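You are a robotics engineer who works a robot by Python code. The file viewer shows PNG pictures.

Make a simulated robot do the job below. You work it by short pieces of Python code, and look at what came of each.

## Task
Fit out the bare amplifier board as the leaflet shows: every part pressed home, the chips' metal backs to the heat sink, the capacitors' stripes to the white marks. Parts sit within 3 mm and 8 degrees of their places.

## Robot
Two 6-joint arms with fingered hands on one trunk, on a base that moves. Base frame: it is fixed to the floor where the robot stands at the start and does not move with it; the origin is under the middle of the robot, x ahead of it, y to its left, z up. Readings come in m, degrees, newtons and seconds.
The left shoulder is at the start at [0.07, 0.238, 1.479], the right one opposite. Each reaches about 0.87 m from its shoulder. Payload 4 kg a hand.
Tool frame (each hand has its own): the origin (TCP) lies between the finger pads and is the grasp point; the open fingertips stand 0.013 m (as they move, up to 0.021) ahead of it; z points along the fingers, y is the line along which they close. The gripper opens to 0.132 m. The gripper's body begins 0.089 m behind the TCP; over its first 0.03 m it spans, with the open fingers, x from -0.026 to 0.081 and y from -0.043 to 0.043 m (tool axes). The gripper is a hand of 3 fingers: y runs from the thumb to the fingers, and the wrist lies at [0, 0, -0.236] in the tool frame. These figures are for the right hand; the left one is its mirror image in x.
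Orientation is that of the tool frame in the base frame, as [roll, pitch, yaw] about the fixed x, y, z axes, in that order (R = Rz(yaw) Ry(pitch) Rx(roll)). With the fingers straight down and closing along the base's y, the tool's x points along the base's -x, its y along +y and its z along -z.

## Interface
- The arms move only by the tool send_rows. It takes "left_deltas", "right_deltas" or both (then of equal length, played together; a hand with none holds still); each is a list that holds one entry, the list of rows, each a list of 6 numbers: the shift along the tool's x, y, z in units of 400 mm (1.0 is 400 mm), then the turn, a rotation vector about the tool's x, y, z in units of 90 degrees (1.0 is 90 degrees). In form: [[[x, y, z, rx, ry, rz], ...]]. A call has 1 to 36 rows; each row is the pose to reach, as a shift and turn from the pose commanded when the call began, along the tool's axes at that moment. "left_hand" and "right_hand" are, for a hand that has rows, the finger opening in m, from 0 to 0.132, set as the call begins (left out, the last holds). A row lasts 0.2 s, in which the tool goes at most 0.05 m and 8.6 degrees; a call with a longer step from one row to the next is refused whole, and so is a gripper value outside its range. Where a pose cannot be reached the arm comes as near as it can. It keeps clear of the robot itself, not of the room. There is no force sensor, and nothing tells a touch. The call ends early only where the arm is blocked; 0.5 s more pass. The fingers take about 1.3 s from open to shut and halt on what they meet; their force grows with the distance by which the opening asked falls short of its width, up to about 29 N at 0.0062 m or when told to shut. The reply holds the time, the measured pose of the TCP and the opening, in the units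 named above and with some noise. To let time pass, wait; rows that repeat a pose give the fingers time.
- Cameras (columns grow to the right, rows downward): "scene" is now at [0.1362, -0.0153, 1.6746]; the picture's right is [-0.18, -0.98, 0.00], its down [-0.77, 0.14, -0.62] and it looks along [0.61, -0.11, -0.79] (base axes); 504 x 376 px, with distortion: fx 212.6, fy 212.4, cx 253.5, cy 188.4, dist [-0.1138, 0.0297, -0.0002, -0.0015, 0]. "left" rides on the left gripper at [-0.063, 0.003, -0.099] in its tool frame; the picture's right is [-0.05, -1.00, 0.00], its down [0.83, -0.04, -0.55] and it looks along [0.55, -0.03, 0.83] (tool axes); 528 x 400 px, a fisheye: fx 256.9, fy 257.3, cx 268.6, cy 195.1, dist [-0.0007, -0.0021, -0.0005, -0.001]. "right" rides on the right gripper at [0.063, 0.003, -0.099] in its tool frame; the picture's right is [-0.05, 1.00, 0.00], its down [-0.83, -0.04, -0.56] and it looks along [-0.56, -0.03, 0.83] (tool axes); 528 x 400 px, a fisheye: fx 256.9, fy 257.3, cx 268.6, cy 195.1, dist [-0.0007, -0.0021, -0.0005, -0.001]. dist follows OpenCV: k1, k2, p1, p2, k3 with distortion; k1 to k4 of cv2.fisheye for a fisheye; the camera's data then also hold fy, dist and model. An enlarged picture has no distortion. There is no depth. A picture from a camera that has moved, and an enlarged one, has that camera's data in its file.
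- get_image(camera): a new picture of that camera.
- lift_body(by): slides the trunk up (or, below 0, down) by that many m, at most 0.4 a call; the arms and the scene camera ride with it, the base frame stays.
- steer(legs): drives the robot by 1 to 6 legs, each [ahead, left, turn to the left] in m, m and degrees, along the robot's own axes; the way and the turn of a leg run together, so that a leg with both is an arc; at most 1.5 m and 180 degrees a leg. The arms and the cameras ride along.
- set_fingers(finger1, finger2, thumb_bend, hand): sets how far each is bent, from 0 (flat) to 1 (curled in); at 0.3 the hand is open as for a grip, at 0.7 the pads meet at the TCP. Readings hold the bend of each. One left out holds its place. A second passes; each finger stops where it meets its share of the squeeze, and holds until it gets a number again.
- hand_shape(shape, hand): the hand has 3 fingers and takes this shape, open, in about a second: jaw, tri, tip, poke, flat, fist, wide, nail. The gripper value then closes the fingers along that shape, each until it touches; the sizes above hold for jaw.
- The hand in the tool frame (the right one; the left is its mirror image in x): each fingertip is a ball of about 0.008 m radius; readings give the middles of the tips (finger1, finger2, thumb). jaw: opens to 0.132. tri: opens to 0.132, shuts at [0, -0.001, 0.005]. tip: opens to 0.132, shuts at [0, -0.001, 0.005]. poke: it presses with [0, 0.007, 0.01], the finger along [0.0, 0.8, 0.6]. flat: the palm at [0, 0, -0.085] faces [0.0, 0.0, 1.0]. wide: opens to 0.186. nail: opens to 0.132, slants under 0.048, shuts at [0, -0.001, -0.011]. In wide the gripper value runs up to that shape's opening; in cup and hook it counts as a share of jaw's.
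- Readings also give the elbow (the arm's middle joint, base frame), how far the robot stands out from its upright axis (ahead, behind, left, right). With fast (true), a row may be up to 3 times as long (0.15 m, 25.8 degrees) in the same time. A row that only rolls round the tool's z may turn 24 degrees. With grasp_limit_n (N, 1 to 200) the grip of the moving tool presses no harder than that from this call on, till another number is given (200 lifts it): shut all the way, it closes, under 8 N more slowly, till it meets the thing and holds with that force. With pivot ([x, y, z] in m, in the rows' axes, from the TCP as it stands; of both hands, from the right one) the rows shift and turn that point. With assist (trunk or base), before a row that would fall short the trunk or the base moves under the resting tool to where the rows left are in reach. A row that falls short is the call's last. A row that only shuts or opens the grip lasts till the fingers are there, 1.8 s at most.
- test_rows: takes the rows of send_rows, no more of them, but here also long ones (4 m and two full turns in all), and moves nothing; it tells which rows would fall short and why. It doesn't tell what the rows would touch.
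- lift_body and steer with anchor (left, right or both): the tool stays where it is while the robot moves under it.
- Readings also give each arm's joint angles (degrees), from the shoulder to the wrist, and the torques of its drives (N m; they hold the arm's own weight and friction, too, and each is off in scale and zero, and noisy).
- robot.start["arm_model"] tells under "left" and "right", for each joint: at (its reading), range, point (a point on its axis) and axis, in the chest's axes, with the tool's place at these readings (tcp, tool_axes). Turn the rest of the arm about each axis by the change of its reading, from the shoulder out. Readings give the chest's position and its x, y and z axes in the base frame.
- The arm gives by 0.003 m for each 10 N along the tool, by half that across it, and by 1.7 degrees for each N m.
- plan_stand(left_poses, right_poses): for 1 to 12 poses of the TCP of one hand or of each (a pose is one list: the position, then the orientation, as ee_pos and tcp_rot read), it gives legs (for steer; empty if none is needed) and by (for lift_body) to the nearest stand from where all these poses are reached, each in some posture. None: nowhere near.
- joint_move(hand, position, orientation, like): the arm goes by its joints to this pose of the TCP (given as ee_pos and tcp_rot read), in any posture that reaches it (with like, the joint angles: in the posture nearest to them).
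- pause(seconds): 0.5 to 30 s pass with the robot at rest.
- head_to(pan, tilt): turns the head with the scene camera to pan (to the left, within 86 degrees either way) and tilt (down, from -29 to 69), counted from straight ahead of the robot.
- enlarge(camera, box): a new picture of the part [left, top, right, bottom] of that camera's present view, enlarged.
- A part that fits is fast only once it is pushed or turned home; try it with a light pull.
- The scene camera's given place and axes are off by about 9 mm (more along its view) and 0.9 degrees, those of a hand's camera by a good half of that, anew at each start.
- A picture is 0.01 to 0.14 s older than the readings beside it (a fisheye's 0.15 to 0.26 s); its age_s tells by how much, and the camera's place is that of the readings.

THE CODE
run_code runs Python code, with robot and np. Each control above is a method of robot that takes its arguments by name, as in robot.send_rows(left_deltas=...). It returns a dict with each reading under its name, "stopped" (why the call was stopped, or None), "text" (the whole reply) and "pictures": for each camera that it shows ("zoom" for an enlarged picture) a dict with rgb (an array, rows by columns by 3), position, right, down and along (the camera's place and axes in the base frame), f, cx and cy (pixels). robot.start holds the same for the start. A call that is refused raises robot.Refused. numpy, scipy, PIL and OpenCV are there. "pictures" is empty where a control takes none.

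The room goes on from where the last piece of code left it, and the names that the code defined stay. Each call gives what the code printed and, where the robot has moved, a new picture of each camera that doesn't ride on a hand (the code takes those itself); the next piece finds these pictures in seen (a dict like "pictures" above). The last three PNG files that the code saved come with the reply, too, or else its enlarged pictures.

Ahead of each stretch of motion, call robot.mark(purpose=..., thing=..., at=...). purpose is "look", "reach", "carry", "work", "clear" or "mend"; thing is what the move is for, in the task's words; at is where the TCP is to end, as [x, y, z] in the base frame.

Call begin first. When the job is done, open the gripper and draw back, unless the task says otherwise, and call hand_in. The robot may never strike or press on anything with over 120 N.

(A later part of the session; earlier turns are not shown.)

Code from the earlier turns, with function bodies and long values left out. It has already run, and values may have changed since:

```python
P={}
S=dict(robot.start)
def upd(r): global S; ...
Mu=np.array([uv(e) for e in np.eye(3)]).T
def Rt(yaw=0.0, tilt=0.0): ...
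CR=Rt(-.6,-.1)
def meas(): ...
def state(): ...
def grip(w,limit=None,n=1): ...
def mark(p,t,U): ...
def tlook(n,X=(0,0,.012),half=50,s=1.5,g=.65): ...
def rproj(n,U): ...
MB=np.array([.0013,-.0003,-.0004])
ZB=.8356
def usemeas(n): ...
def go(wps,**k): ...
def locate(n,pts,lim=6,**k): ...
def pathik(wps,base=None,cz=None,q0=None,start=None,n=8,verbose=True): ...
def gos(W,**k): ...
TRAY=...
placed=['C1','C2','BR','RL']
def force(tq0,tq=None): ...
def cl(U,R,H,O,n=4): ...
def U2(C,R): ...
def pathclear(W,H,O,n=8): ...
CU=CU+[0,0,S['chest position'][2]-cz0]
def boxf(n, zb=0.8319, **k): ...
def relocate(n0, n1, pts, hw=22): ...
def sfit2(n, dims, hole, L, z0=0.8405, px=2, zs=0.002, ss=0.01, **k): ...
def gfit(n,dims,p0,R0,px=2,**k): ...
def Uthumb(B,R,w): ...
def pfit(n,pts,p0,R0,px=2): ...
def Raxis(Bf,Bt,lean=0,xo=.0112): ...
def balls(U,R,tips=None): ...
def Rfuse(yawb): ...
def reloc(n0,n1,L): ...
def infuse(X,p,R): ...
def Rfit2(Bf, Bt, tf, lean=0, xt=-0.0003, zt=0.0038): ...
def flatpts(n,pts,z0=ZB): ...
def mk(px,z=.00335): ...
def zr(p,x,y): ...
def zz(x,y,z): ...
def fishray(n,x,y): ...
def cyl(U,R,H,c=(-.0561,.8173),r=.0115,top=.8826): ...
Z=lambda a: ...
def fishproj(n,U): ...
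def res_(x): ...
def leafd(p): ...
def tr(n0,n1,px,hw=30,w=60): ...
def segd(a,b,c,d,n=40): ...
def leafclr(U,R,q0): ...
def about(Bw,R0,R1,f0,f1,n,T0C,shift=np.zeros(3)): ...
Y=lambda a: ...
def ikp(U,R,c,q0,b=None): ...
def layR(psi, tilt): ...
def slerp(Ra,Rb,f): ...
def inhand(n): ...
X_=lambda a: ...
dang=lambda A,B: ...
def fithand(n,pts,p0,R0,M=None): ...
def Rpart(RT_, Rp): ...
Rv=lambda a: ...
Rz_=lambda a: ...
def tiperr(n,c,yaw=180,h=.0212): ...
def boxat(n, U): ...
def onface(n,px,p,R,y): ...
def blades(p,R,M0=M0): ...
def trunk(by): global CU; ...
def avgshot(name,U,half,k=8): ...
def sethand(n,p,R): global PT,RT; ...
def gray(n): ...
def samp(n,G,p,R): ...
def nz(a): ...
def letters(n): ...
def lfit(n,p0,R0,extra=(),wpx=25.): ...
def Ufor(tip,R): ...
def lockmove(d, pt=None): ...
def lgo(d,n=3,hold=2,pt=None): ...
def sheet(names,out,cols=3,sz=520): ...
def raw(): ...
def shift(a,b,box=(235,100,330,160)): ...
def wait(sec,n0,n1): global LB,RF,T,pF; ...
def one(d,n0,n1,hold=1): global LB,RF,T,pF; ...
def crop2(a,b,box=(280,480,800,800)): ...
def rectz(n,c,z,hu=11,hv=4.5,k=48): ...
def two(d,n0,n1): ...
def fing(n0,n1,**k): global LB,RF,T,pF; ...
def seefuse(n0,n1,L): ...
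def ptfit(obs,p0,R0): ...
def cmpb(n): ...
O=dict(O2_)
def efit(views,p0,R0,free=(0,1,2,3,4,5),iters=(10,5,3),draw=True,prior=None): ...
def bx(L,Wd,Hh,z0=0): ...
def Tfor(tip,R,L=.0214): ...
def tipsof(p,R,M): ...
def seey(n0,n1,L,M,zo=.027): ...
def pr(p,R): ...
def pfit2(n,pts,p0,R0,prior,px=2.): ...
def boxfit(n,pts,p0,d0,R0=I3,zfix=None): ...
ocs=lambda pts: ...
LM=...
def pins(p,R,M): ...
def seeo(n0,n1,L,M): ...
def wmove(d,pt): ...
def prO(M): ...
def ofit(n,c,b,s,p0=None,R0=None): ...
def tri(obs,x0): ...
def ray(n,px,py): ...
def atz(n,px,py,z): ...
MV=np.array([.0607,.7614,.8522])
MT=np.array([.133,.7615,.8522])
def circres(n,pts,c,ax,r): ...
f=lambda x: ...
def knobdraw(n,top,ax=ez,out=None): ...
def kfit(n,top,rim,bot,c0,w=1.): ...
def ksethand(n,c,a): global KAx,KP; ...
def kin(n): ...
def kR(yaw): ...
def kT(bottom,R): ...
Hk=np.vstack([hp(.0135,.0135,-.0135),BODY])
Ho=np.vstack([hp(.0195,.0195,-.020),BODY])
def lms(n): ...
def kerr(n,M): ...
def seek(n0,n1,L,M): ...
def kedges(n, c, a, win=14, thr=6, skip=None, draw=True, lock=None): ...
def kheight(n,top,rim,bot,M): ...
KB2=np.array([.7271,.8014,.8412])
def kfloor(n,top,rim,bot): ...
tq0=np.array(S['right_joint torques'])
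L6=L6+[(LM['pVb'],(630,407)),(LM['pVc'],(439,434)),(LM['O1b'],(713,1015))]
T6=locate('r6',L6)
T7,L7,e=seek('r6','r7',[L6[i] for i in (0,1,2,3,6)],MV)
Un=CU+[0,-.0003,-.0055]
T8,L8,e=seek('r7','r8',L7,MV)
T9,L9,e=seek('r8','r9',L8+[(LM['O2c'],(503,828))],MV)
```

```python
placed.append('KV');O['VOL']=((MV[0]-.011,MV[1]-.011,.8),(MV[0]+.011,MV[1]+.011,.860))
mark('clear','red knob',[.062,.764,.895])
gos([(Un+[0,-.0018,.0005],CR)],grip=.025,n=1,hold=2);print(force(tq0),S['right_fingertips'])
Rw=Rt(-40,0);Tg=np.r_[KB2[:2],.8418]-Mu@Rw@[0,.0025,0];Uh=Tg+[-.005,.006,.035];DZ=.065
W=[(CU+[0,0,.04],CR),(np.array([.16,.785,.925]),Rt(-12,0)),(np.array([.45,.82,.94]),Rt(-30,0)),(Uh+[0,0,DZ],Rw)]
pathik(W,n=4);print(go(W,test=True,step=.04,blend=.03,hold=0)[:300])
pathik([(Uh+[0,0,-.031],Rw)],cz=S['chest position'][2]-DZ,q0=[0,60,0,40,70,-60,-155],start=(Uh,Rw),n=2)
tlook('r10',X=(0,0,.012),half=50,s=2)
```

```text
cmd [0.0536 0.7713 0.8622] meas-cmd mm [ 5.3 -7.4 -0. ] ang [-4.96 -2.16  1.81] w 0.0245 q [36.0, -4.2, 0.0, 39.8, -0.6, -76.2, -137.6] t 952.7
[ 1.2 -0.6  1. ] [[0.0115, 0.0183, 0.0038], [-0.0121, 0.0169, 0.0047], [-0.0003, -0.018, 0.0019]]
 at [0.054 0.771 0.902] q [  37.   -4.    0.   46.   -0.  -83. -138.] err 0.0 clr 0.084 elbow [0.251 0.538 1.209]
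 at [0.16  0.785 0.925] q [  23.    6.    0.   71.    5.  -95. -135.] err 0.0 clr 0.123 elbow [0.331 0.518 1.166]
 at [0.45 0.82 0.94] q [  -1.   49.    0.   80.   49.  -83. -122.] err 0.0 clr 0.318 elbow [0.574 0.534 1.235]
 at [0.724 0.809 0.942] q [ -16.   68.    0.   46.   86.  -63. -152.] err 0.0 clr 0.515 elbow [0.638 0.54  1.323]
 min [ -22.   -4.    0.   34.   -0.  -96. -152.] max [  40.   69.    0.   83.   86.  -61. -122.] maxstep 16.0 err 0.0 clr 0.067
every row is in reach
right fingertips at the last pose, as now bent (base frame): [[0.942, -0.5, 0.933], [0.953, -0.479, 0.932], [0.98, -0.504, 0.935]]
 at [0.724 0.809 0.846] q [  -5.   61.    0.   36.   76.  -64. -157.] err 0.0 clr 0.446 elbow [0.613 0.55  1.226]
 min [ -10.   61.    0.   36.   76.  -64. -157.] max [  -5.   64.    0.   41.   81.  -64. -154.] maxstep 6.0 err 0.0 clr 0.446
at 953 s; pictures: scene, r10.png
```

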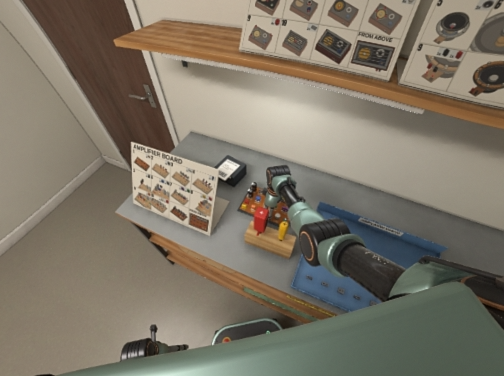

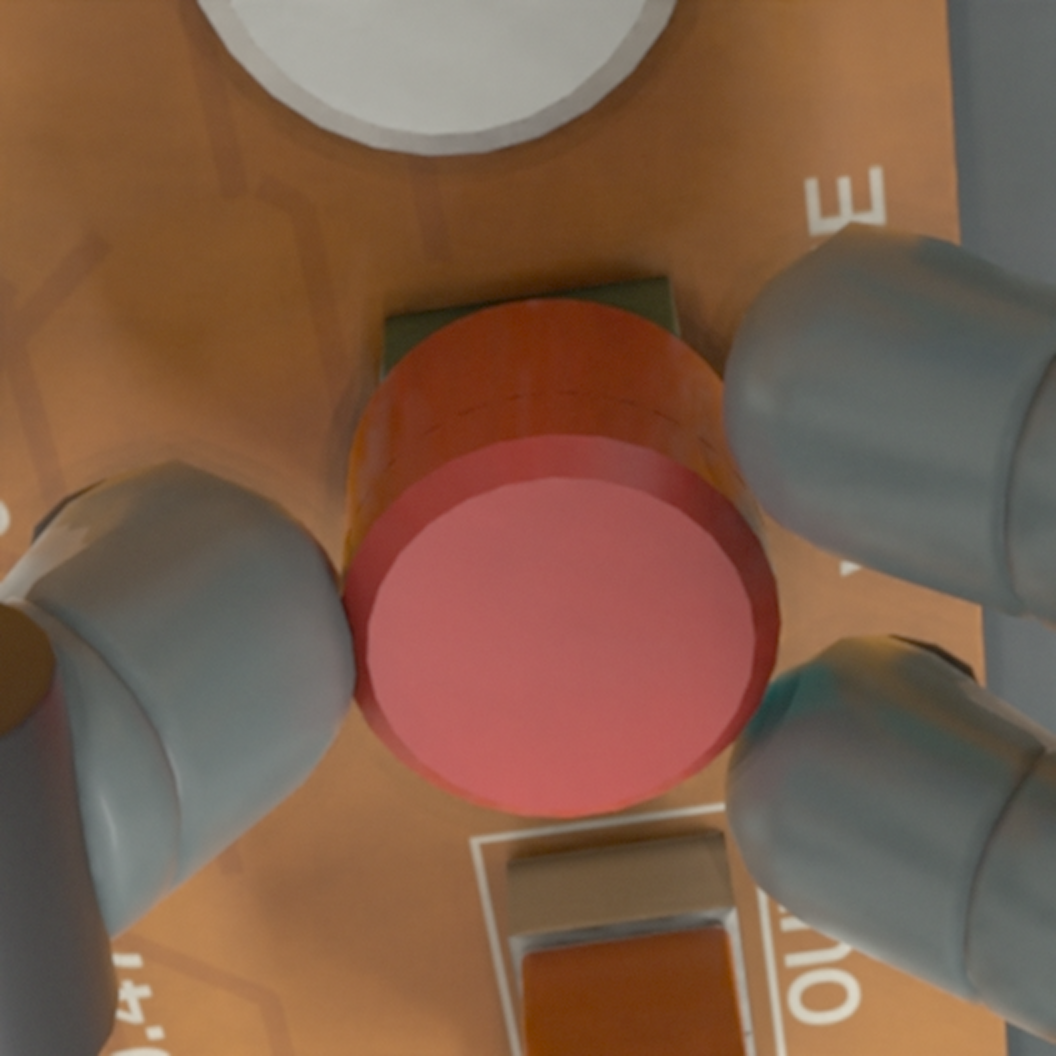

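```python
W[0]=(CU+[0,.001,.04],CR)
mark('reach','second white knob',Tg)
gos(W,grip=.0285,step=.04,blend=.025,hold=0);print(S['right_fingertips'],S['chest position'])
z0=S['chest position'][2];r=upd(robot.lift_body(by=-DZ));print(r['stopped'],S['chest position'],S['left_ee_pos'])
CU=CU+[0,0,S['chest position'][2]-z0];state()
tlook('w1',X=(0,0,.035),half=50,s=2);usemeas('w1');P['w1']['T']=meas()[0]+MB;print(P['w1']['T'],S['right_fingertips'])
```

```text
cmd [0.7237 0.8093 0.9418] meas-cmd mm [ 4.8 -5.6 -4.3] ang [-39.91   0.34   0.44] w 0.0285 q [-22.3, 69.7, 0.0, 48.9, 90.9, -59.7, -150.8] t 957.9
[[0.0121, 0.0207, 0.0042], [-0.0119, 0.0217, 0.0046], [0.0006, -0.0225, 0.004]] [0.2412, -0.1844, 1.4454]
None [0.2416, -0.1857, 1.3809] [0.0983, 0.1303, 0.6202]
cmd [0.7237 0.8093 0.8773] meas-cmd mm [ 5.7 -5.9 -2.9] ang [-39.89   0.16   0.51] w 0.0285 q [-22.3, 69.7, 0.0, 48.7, 91.0, -59.9, -151.0] t 959.3
[0.7307 0.8032 0.874 ] [[0.0121, 0.0207, 0.0042], [-0.0119, 0.0217, 0.0046], [0.0006, -0.0225, 0.004]]
at 959 s; pictures: scene, w1.png
```

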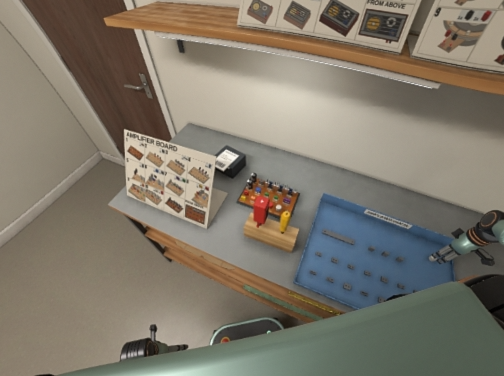

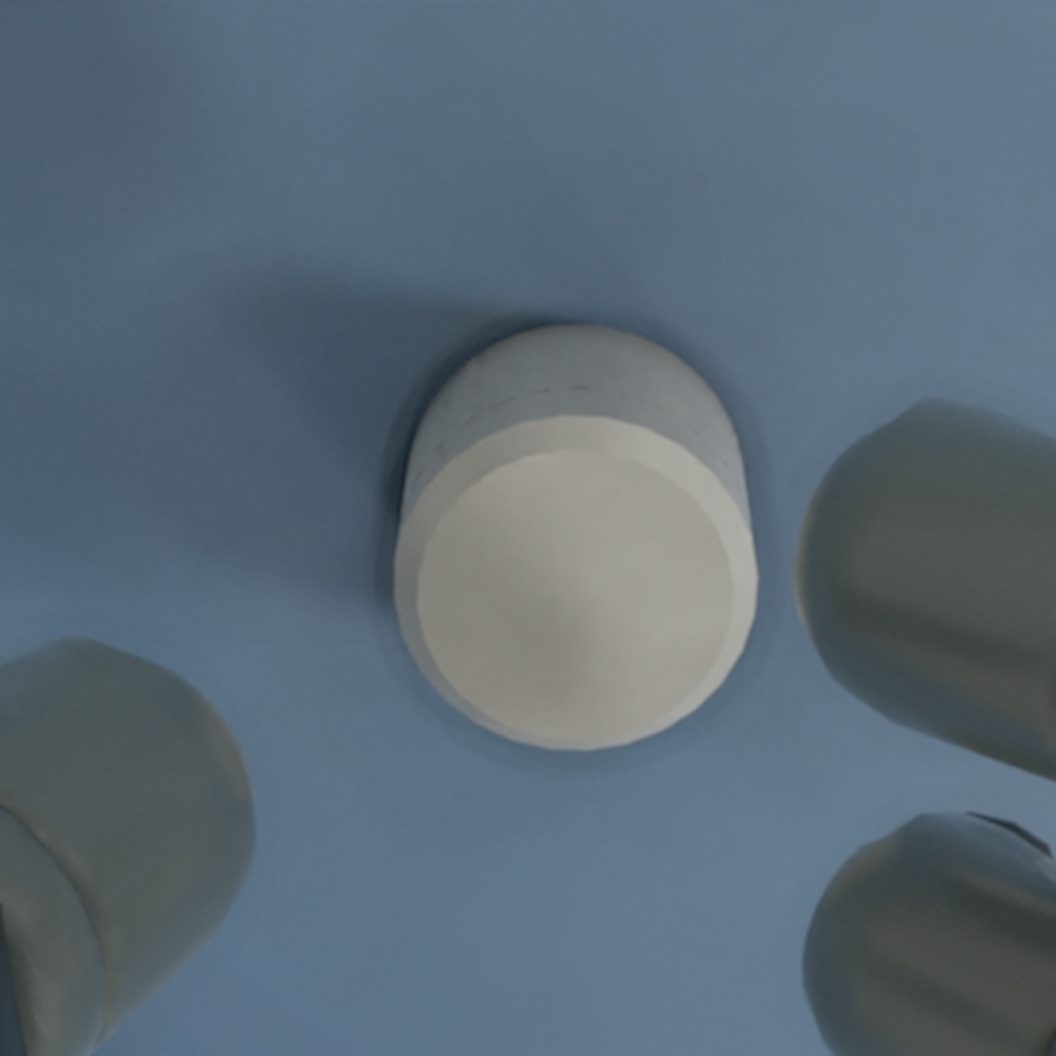

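```python
top=[(417,592),(428,540),(460,496),(510,462),(575,449),(640,461),(690,495),(722,540),(734,592),(720,650),(430,650),(470,705),(520,733),(580,744)]
rim=[(394,580),(402,528),(432,478),(480,438),(530,419),(580,415),(640,427),(690,455),(730,498),(752,545),(758,580),(745,645),(705,702),(650,736),(580,750),(510,738),(450,702),(408,645)]
bot=[(408,460),(425,412),(465,364),(520,333),(578,324),(640,337),(690,369),(725,410),(742,455)]
c=kfloor('w1',top,rim,bot);KB2=c.copy()
Tg=c+[0,0,.0002]-Mu@Rw@[0,.0026,0];d=Tg-P['w1']['T'];print(Tg,d)
assert np.abs(d[:2]).max()<.008 and -.036<d[2]<-.026
d=d+[0,0,.001]
gos([(CU+d*[1,1,.35],CR),(CU+d,CR)],n=4,blend=.003,hold=2)
tlook('w2',X=(0,0,.012),half=50,s=2);usemeas('w2');P['w2']['T']=meas()[0]+MB;print(P['w2']['T']-Tg);knobdraw('w2',KB2)
```

```text
free size [0.7272 0.8027 0.0173 0.0111 0.0096 0.0017] 0.07428163224319975
known size [0.7279 0.802  0.8437] 0.10574051843300891
[0.7296 0.804  0.8439] [-0.001   0.0008 -0.0301]
cmd [0.7227 0.8101 0.8482] meas-cmd mm [ 4.6 -7.1 -3.1] ang [-39.83   0.19   0.51] w 0.0285 q [-11.5, 63.0, 0.0, 40.8, 81.4, -61.9, -155.2] t 960.6
[-0.0011 -0.0012  0.0008]
at 961 s; pictures: scene, w2.png
```

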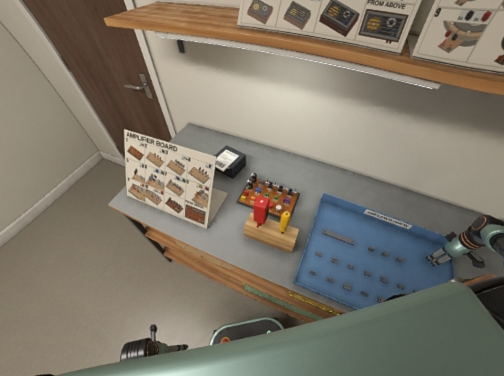

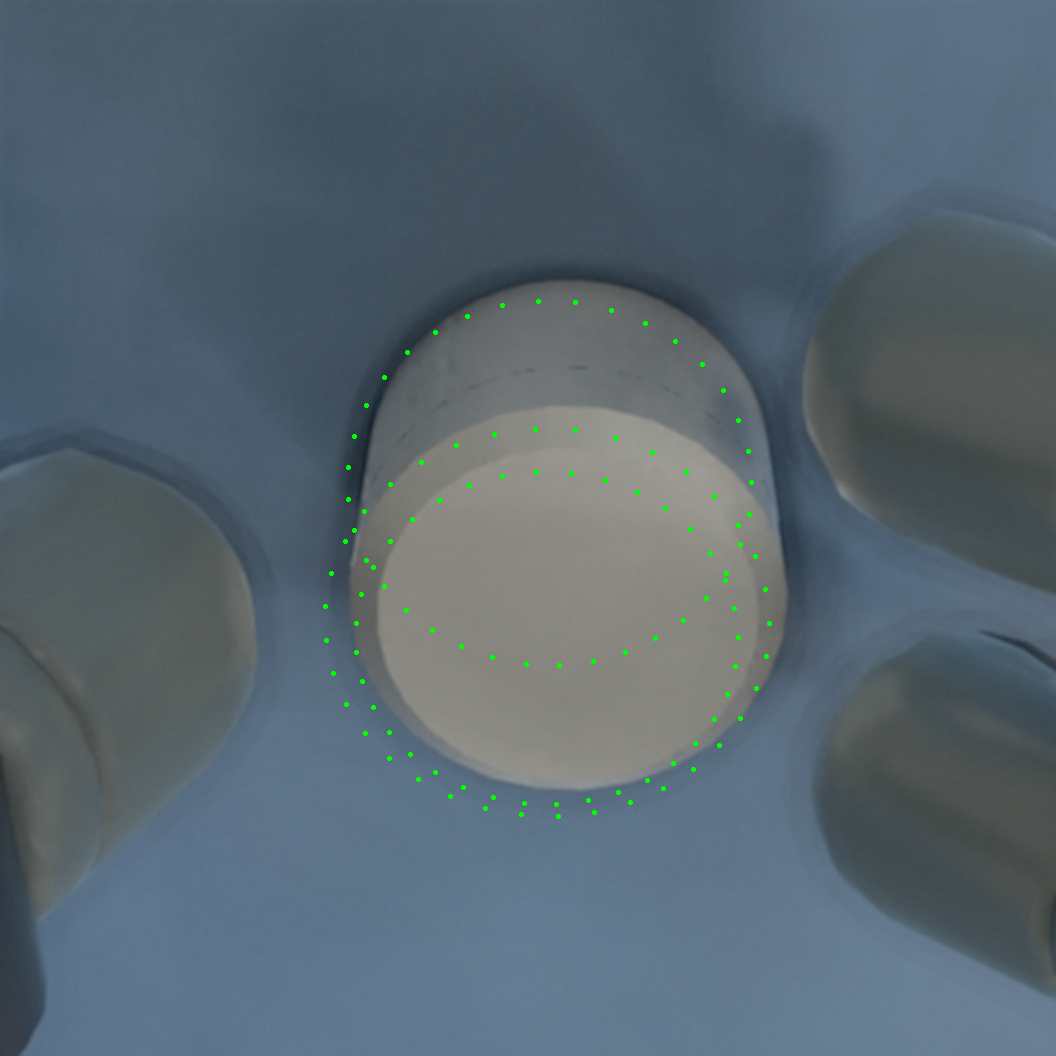

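```python
top=[(378,610),(392,550),(430,497),(490,461),(560,447),(640,460),(700,496),(742,552),(757,615),(745,675),(392,680),(440,740),(500,772),(570,783)]
rim=[(349,595),(360,530),(400,473),(460,429),(520,409),(575,405),(640,416),(700,446),(750,495),(778,550),(788,598),(775,670),(730,733),(660,774),(575,790),(490,775),(420,732),(370,668)]
bot=[(372,430),(395,372),(440,322),(500,290),(570,279),(640,291),(700,325),(745,375),(768,430)]
c=kfloor('w2',top,rim,bot);A=Mu@P['w2']['CR'];x=A.T@(c-P['w2']['T']);print('in tool',x)
d=A@(x-[0,.0026,-.0002]);print(d);assert np.abs(d).max()<.004
gos([(CU+d,CR)],n=1,hold=1)
grip(.011,limit=200,n=3)
tlook('w3',X=(0,0,.012),half=50,s=2);usemeas('w3');P['w3']['T']=meas()[0]+MB
```

```text
free size [0.7274 0.8011 0.0173 0.011  0.0095 0.0016] 0.1028419253621137
known size [0.7276 0.8009 0.8421] 0.12570128248527765
in tool [0.0005 0.002  0.0026]
[ 0.0007  0.0001 -0.0028]
cmd [0.7234 0.8103 0.8455] meas-cmd mm [ 4.1 -6.2 -3.7] ang [-39.83   0.14   0.63] w 0.0285 q [-9.8, 62.3, 0.0, 39.3, 80.3, -62.2, -156.1] t 961.0
cmd [0.7234 0.8103 0.8455] meas-cmd mm [ 5.1 -7.3 -2.6] ang [-39.86   0.21   0.59] w 0.0151 q [-10.1, 62.4, 0.0, 39.5, 80.5, -62.1, -156.1] t 962.5
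tips [[0.0116, 0.0152, 0.0047], [-0.0126, 0.015, 0.0053], [-0.0002, -0.0139, 0.0032]] [0.66, 0.67, 0.66]
at 963 s; pictures: scene, w3.png
```

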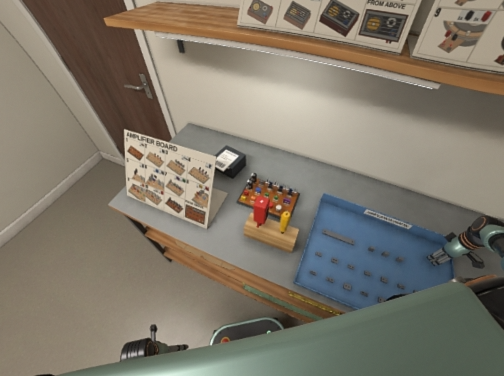

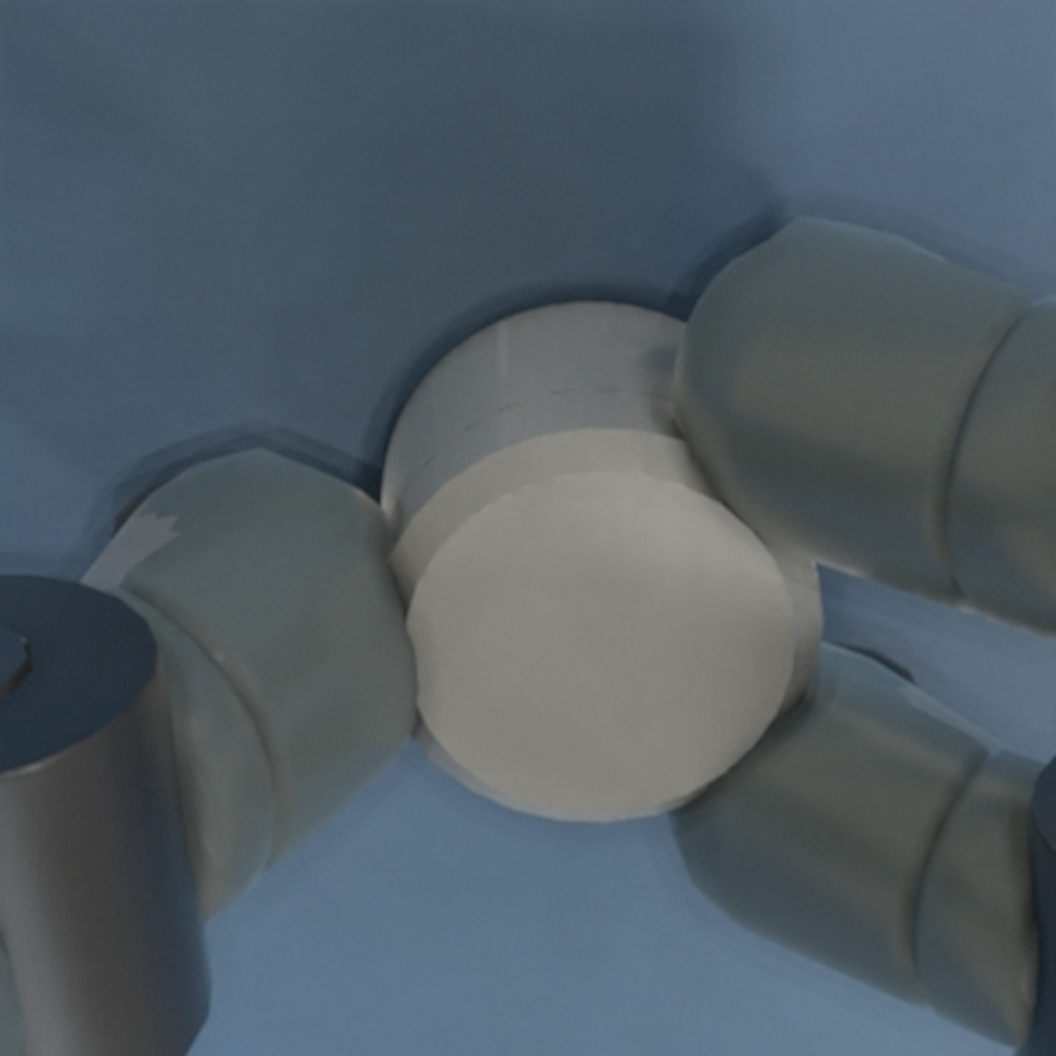

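```python
top=[(408,610),(432,555),(480,507),(540,480),(600,472),(660,479),(720,505),(775,562),(794,630),(782,700),(425,720),(465,772),(520,803)]
rim=[(390,550),(425,505),(475,463),(535,437),(600,428),(675,437),(815,565),(823,625),(812,690),(418,738),(460,782),(520,811),(595,823),(660,812)]
bot=[(382,485),(392,430),(425,378),(475,334),(535,308),(595,301),(650,308),(685,322)]
c,a=kfit('w3',top,rim,bot,P['w3']['T']);ksethand('w3',c,a)
for yaw in (-10,-20,-30):
    Rg=kR(yaw);Th=kT(MT+[0,0,.008],Rg)
    Ob={k:v for k,v in O.items() if k not in('TREB','potTREB')}
    for Hh in (Hk,Ho): print(yaw,cl(Th+[0,0,-.0166],Rg,Hh,Ob,3))
Rg=kR(-20);Th=kT(MT+[0,0,.008],Rg);Uh=Th-[.005,-.008,0]
W=[(CU+[-.004,0,.028],CR),(np.array([.58,.815,.89]),Rt(-35,0)),(np.array([.38,.81,.90]),Rt(-25,0)),(np.array([.20,.79,.905]),Rg),(Uh+[.006,0,.022],Rg),(Uh,Rg)]
pathik(W,n=4); print(pathclear(W[1:],Hk,{**O,**TRAY})); print(go(W,test=True,step=.04,blend=.025,hold=2)[:300])
```

```text
w3 top [0.7281 0.7994 0.8434] axis [-0.012 -0.03   0.999] rms mm 0.103 sd [0.08 0.07 0.19 0.2  0.25]
in tool [ 0.0009  0.0036 -0.001 ] [-0.001  0.03  -1.   ]
-10 BASS:2.0#44 TONE:6.4#6 board:10.8#0
-10 TONE:2.2#5 BASS:2.4#42 board:10.6#0
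-20 BASS:-0.1#44 TONE:9.6#6 board:10.8#0
-20 BASS:-0.8#43 TONE:7.0#5 board:10.6#0
-30 BASS:-1.6#45 board:10.8#0 potBASS:11.2#42
-30 BASS:-4.3#44 potBASS:9.5#42 board:10.6#0
 at [0.719 0.81  0.873] q [ -16.   67.    0.   46.   85.  -63. -151.] err 0.0 clr 0.482 elbow [0.637 0.54  1.254]
 at [0.58  0.815 0.89 ] q [ -20.   69.    0.   75.   75.  -65. -126.] err 0.0 clr 0.413 elbow [0.645 0.538 1.265]
 at [0.38 0.81 0.9 ] q [   4.   41.    0.   88.   41.  -93. -122.] err 0.0 clr 0.242 elbow [0.538 0.535 1.143]
 at [0.2   0.79  0.905] q [  21.   12.    0.   81.   13. -104. -127.] err 0.0 clr 0.117 elbow [0.369 0.53  1.101]
 at [0.134 0.773 0.898] q [  25.    3.    0.   76.    4. -102. -126.] err 0.0 clr 0.08 elbow [0.313 0.518 1.104]
 at [0.128 0.773 0.876] q [  25.    2.    0.   71.    3.  -98. -126.] err 0.0 clr 0.065 elbow [0.308 0.517 1.106]
 min [ -23.    2.    0.   39.    3. -104. -155.] max [  25.   71.    0.   88.   86.  -61. -120.] maxstep 10.0 err 0.0 clr 0.065
[(4.6, 'BASS:4.6#42'), (7.4, 'BASS:7.4#42'), (10.3, 'BASS:10.3#42')]
every row is in reach
right fingertips at the last pose, as now bent (base frame): [[0.758, 0.059, 0.87], [0.761, 0.083, 0.87], [0.788, 0.068, 0.871]]
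at 963 s; pictures: scene
```

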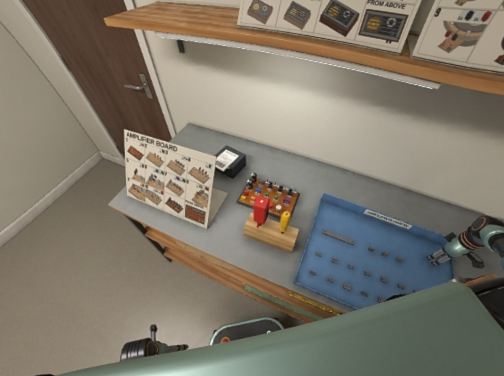

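```python
Rg=kR(-14);Th=kT(MT+[0,0,.008],Rg);Uh=Th-[.005,-.008,0]
W=W[:3]+[(np.array([.20,.79,.905]),Rg),(Uh+[.006,0,.022],Rg),(Uh,Rg)]
mark('carry','second white knob',Th+[0,0,-.012])
gos(W,step=.04,blend=.025,hold=2);tq0=np.array(S['right_joint torques']);print(S['right_fingertips'])
tlook('w5',X=(0,0,.022),half=70,s=2);usemeas('w5');P['w5']['T']=meas()[0]+MB;print(P['w5']['T']-Th);lms('w5')
m='w5z';tlook(m,X=(0,0,.012),half=50,s=2);usemeas(m);P[m]['T']=P['w5']['T'].copy();P[m]['CR']=P['w5']['CR'];knobdraw(m,*kin(m))
```

```text
cmd [0.128  0.7732 0.8758] meas-cmd mm [ 3.9 -6.9 -1.6] ang [-14.11  -1.23   0.64] w 0.0132 q [23.3, 1.6, 0.0, 74.4, 2.8, -98.1, -131.3] t 967.2
[[0.0116, 0.0152, 0.0047], [-0.0121, 0.0137, 0.0046], [0.001, -0.0139, 0.0045]]
[ 0.0002  0.0008 -0.002 ]
Ta [312. 862.]; Tb [175. 577.]; Tc [ 56. 611.]; F2b [387. 998.]; F2c [ 268. 1027.]; pVb [ 827. 1019.]; pVc [ 680. 1054.]; pBa [785. 868.]; pBb [747. 737.]; pBc [583. 781.]; pBd [629. 908.]; sB [694. 884.]; pTa [690. 550.]; pTb [641. 383.]; pTc [459. 437.]; pTd [516. 599.]; sT [580. 544.];
at 967 s; pictures: scene, w5.png, w5z.png
```

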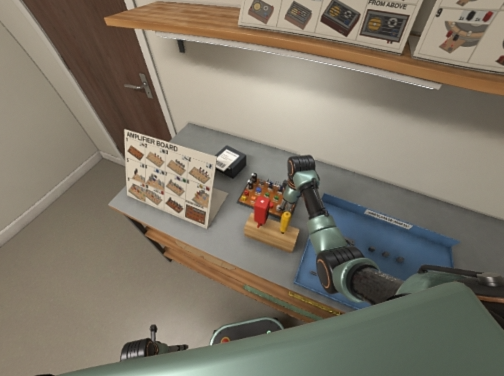

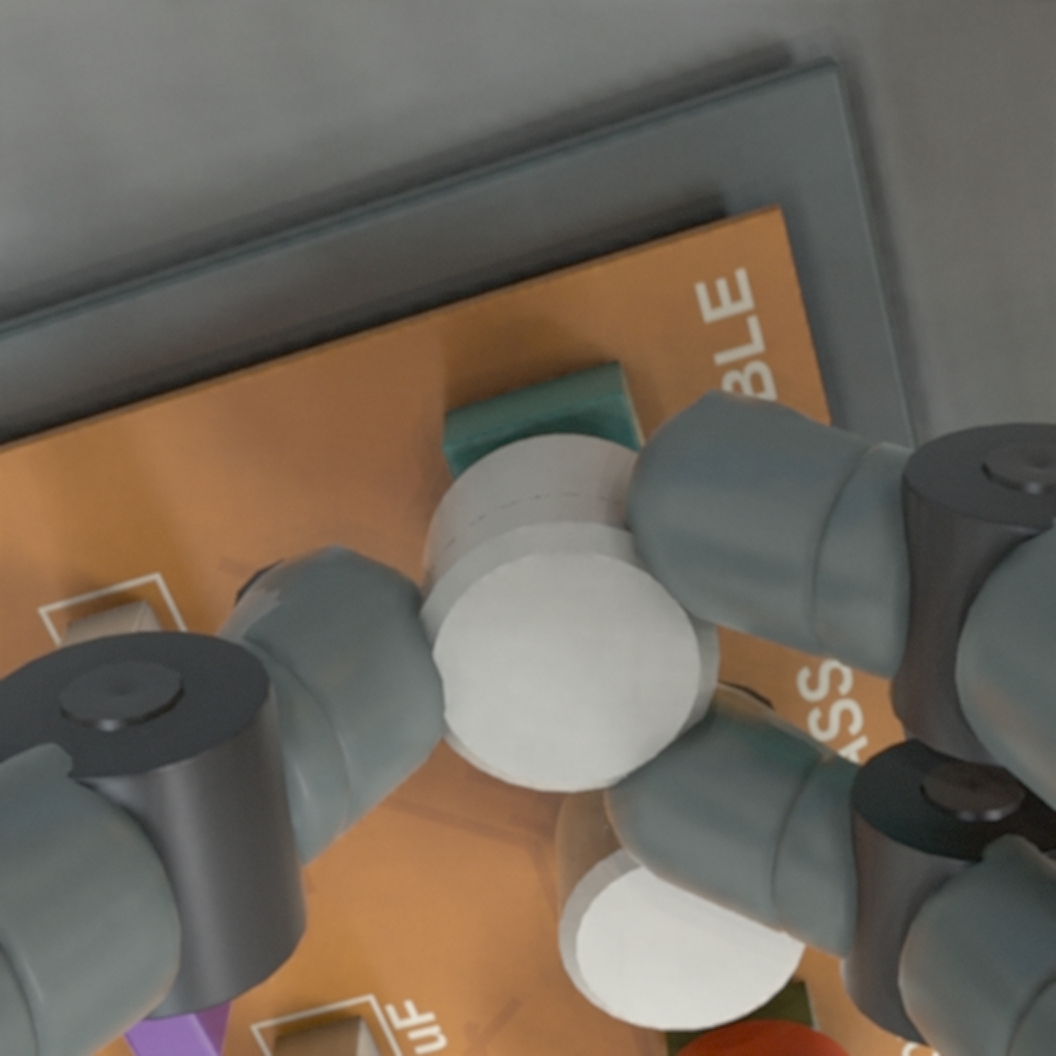

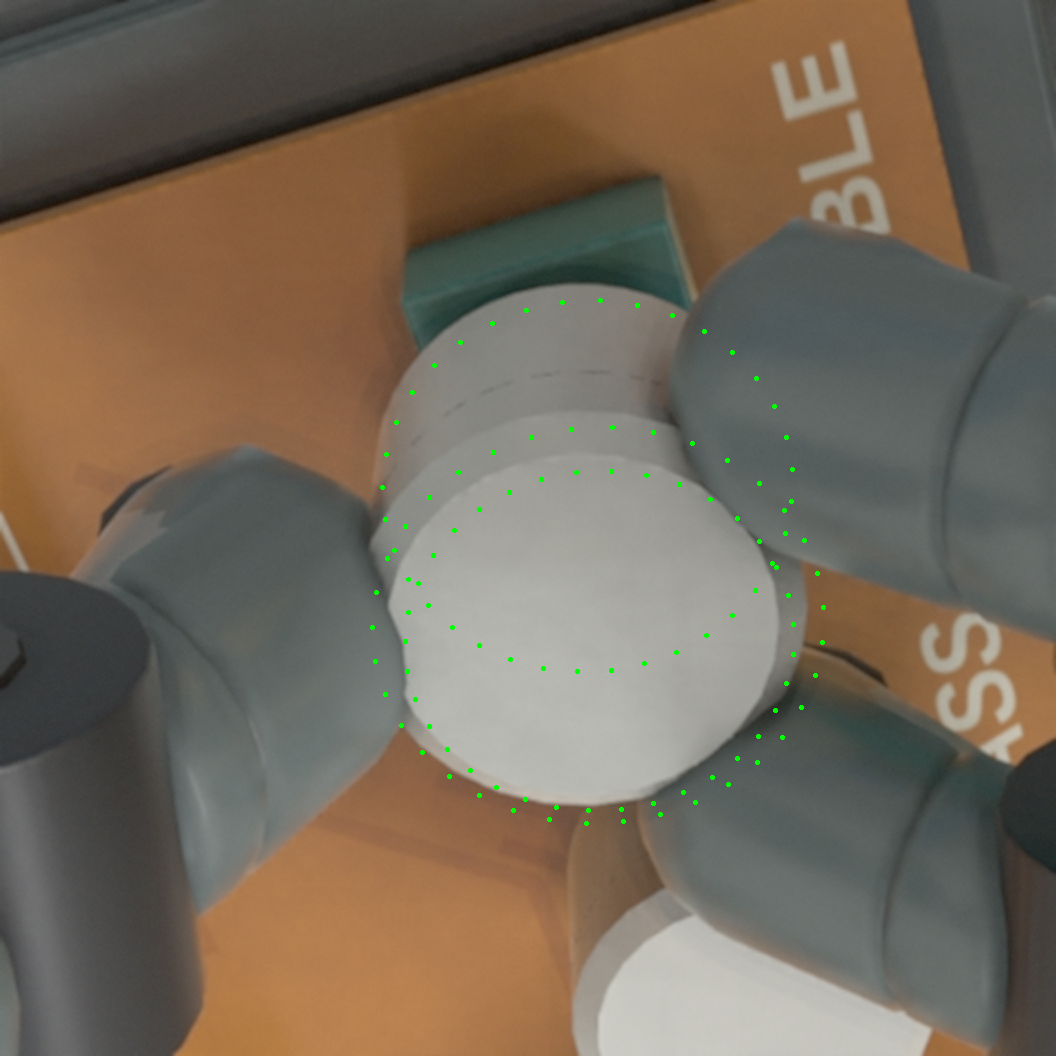

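```python
L5=[(LM['F2b'],(372,997)),(LM['F2c'],(253,1027)),(LM['pTb'],(627,390)),(LM['pTc'],(442,444)),((MT[0]+.00795,MT[1]-.00795,ZB),(620,361)),((MT[0]+.00795,MT[1]+.00795,ZB),(445,411)),((.1336,.7997,ZB),(158,576))]
T5=locate('w5',L5);print((rproj('w5',np.array([a for a,b in L5]+[LM['Tc']])-T5)-([b for a,b in L5]+[(41,610)])).round(0).tolist());P['w5']['m']=meas()[0]
tlook('w5z',X=(0,0,.012),half=50,s=2);P['w5z']['T']=T5.copy();P['w5z']['CR']=P['w5']['CR']
top=[(389,605),(405,552),(445,503),(505,467),(580,453),(650,463),(705,492),(755,542),(778,610),(768,675),(408,698),(450,752),(505,783)]
rim=[(370,545),(400,497),(450,452),(515,421),(585,411),(665,423),(798,555),(807,610),(797,670),(404,722),(450,768),(510,795),(580,806),(640,797)]
bot=[(375,470),(385,415),(415,362),(465,315),(525,289),(580,283),(640,291),(685,310)]
c,a=kfit('w5z',top,rim,bot,T5);ksethand('w5z',c,a);knobdraw('w5z',c,a);e=kerr('w5',MT)
```

```text
w5 TCP in board frame [0.1335 0.7644 0.8744] minus reading [ 0.2 -1.6  0.6] minus cmd [ 5.4 -8.7 -1.4] rms 1.9
[[2.0, 2.0], [3.0, 2.0], [-4.0, -2.0], [-0.0, -1.0], [-1.0, -2.0], [-0.0, 1.0], [2.0, 2.0], [2.0, 5.0]]
w5z top [0.1342 0.7613 0.8747] axis [0.006 0.015 1.   ] rms mm 0.085 sd [0.08 0.03 0.16 0.16 0.21]
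in tool [ 0.0015  0.0028 -0.0003] [-0.007  0.007 -1.   ]
knob bottom minus shaft top [ 1.13 -0.41  5.81] axis deg [0.3 0.9]
at 967 s; pictures: w5z.png
```

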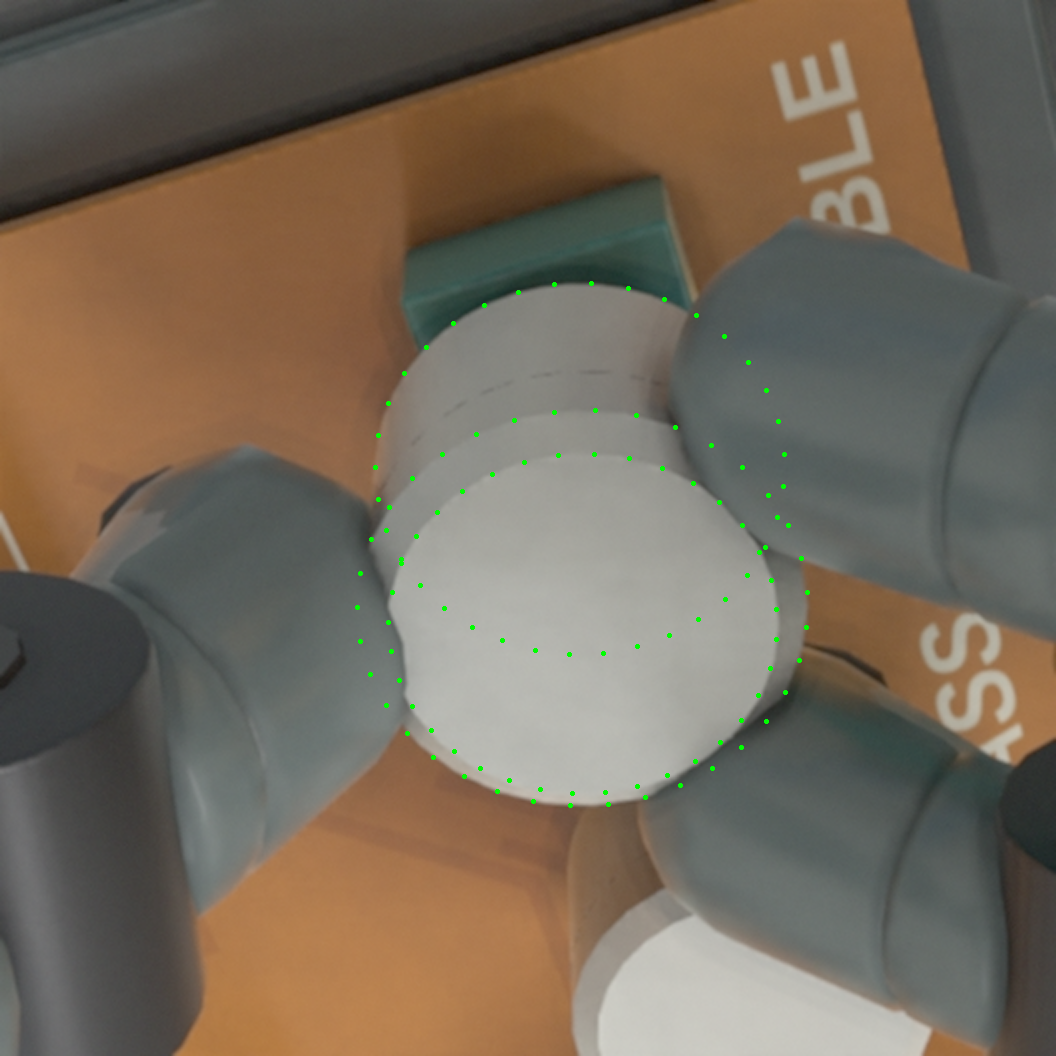

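```python
L5t=[L5[0],L5[1],L5[4],L5[5],L5[6],(tuple(atz('w5',779,207,ZB)),(779,207))]
gos([(CU+[-.0011,.0004,-.0038],CR)],n=2,hold=2)
T6,L6,e=seek('w5','w6',L5t,MT)
```

```text
cmd [0.1269 0.7736 0.872 ] meas-cmd mm [ 4.  -6.8 -2.9] ang [-14.09  -1.26   0.61] w 0.0132 q [23.4, 1.5, 0.0, 73.4, 2.7, -97.3, -131.4] t 968.1
5 marks [(np.int64(377), np.int64(1023)), (np.int64(632), np.int64(380)), (np.int64(454), np.int64(431)), (np.int64(160), np.int64(599)), (np.int64(795), np.int64(225))]
w6 TCP in board frame [0.1339 0.7652 0.8703] minus reading [ 1.7 -1.4  1.6] minus cmd [ 7.  -8.4 -1.7] rms 1.5
knob bottom minus shaft top [1.55 0.3  1.73] axis deg [0.3 0.9]
F [-1.1  0.7 -1.3] [[0.0116, 0.0152, 0.0047], [-0.0121, 0.0137, 0.0046], [0.001, -0.0139, 0.0045]]
at 968 s; pictures: scene, w6.png, w6z.png
```

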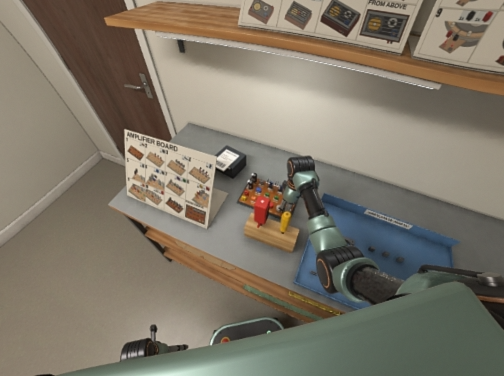

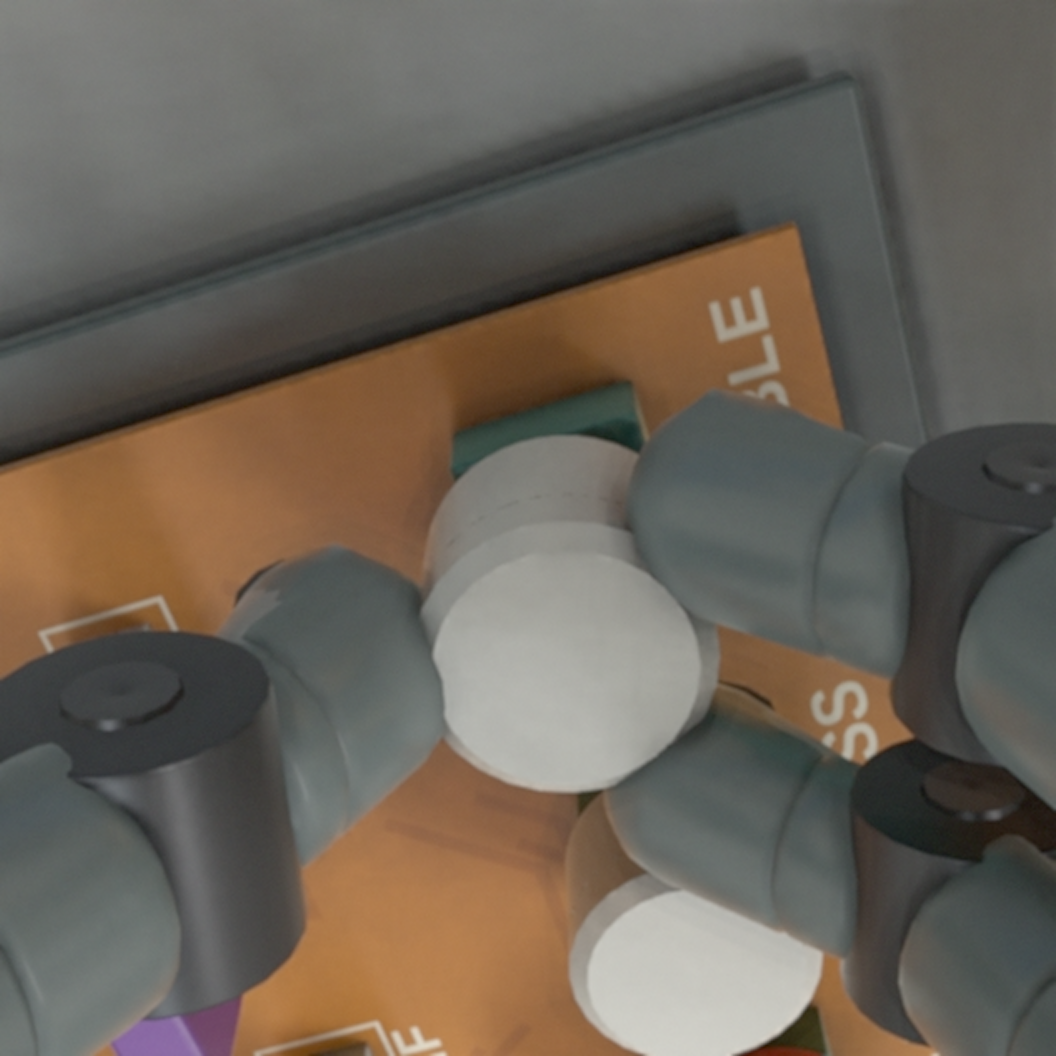

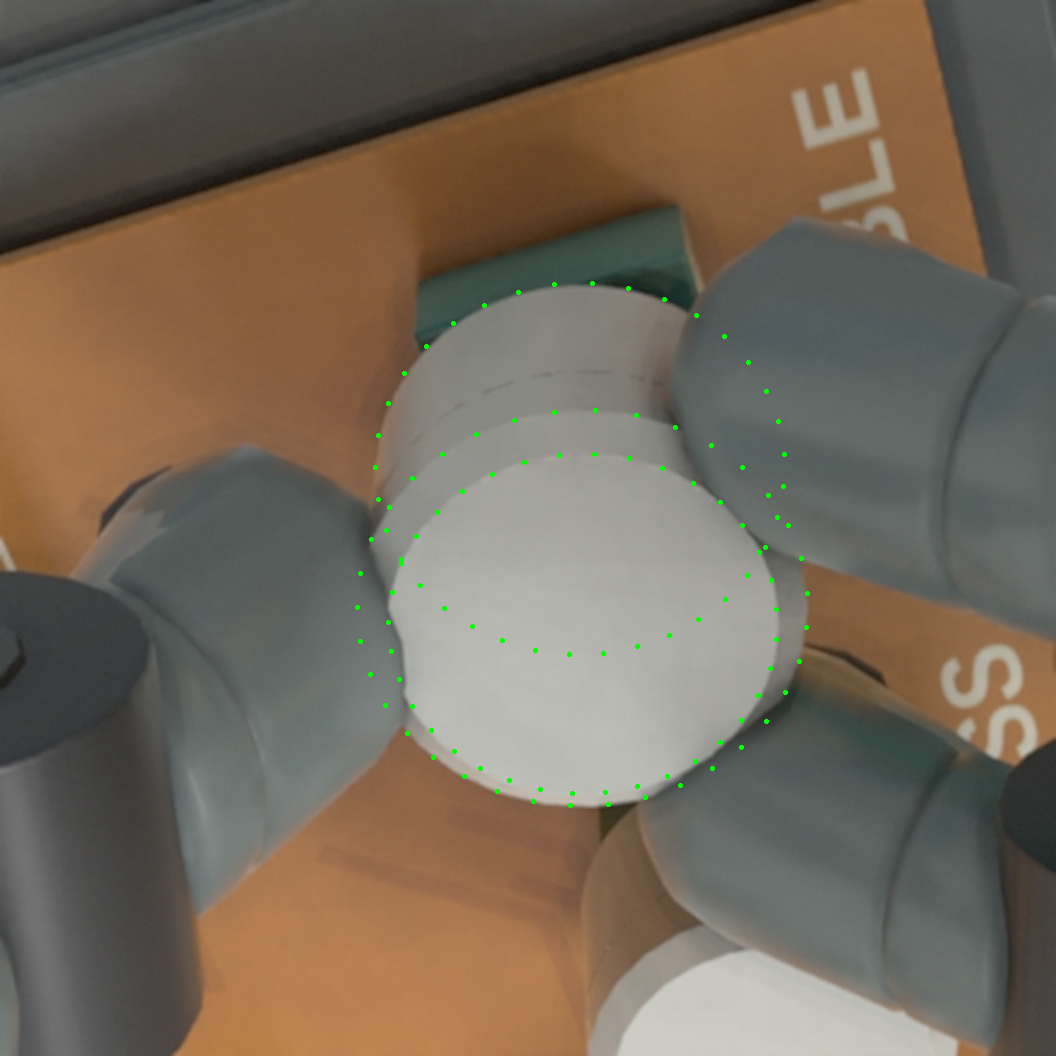

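```python
gos([(CU+[-.0015,-.0002,-.0003],CR)],n=1,hold=2)
T7,L7,e=seek('w6','w7',L6,MT)
if L7 is not None and np.abs(e[:2]).max()<.0009:
    mark('work','second white knob',T7+[0,0,-.011])
    gos([(CU+[-e[0]*.7,-e[1]*.7,-.001],CR),(CU+[-e[0]*.7,-e[1]*.7,-e[2]-.0035],CR)],n=3,blend=0,hold=2)
    T8,L8,e=seek('w7','w8',L7,MT)
```

```text
cmd [0.1254 0.7734 0.8717] meas-cmd mm [ 5.3 -6.7 -2.5] ang [-14.1   -1.26   0.61] w 0.0133 q [23.4, 1.5, 0.0, 73.5, 2.7, -97.4, -131.3] t 968.8
5 marks [(np.int64(377), np.int64(1023)), (np.int64(632), np.int64(380)), (np.int64(454), np.int64(431)), (np.int64(160), np.int64(599)), (np.int64(795), np.int64(224))]
w7 TCP in board frame [0.1338 0.7652 0.8702] minus reading [ 1.9 -1.2  1.4] minus cmd [ 8.4 -8.2 -1.5] rms 1.5
knob bottom minus shaft top [1.51 0.31 1.69] axis deg [0.3 0.9]
F [-1.1 -0.4 -0.8] [[0.0116, 0.0152, 0.0047], [-0.0121, 0.0137, 0.0046], [0.001, -0.0139, 0.0045]]
at 969 s; pictures: scene, w7.png, w7z.png
```

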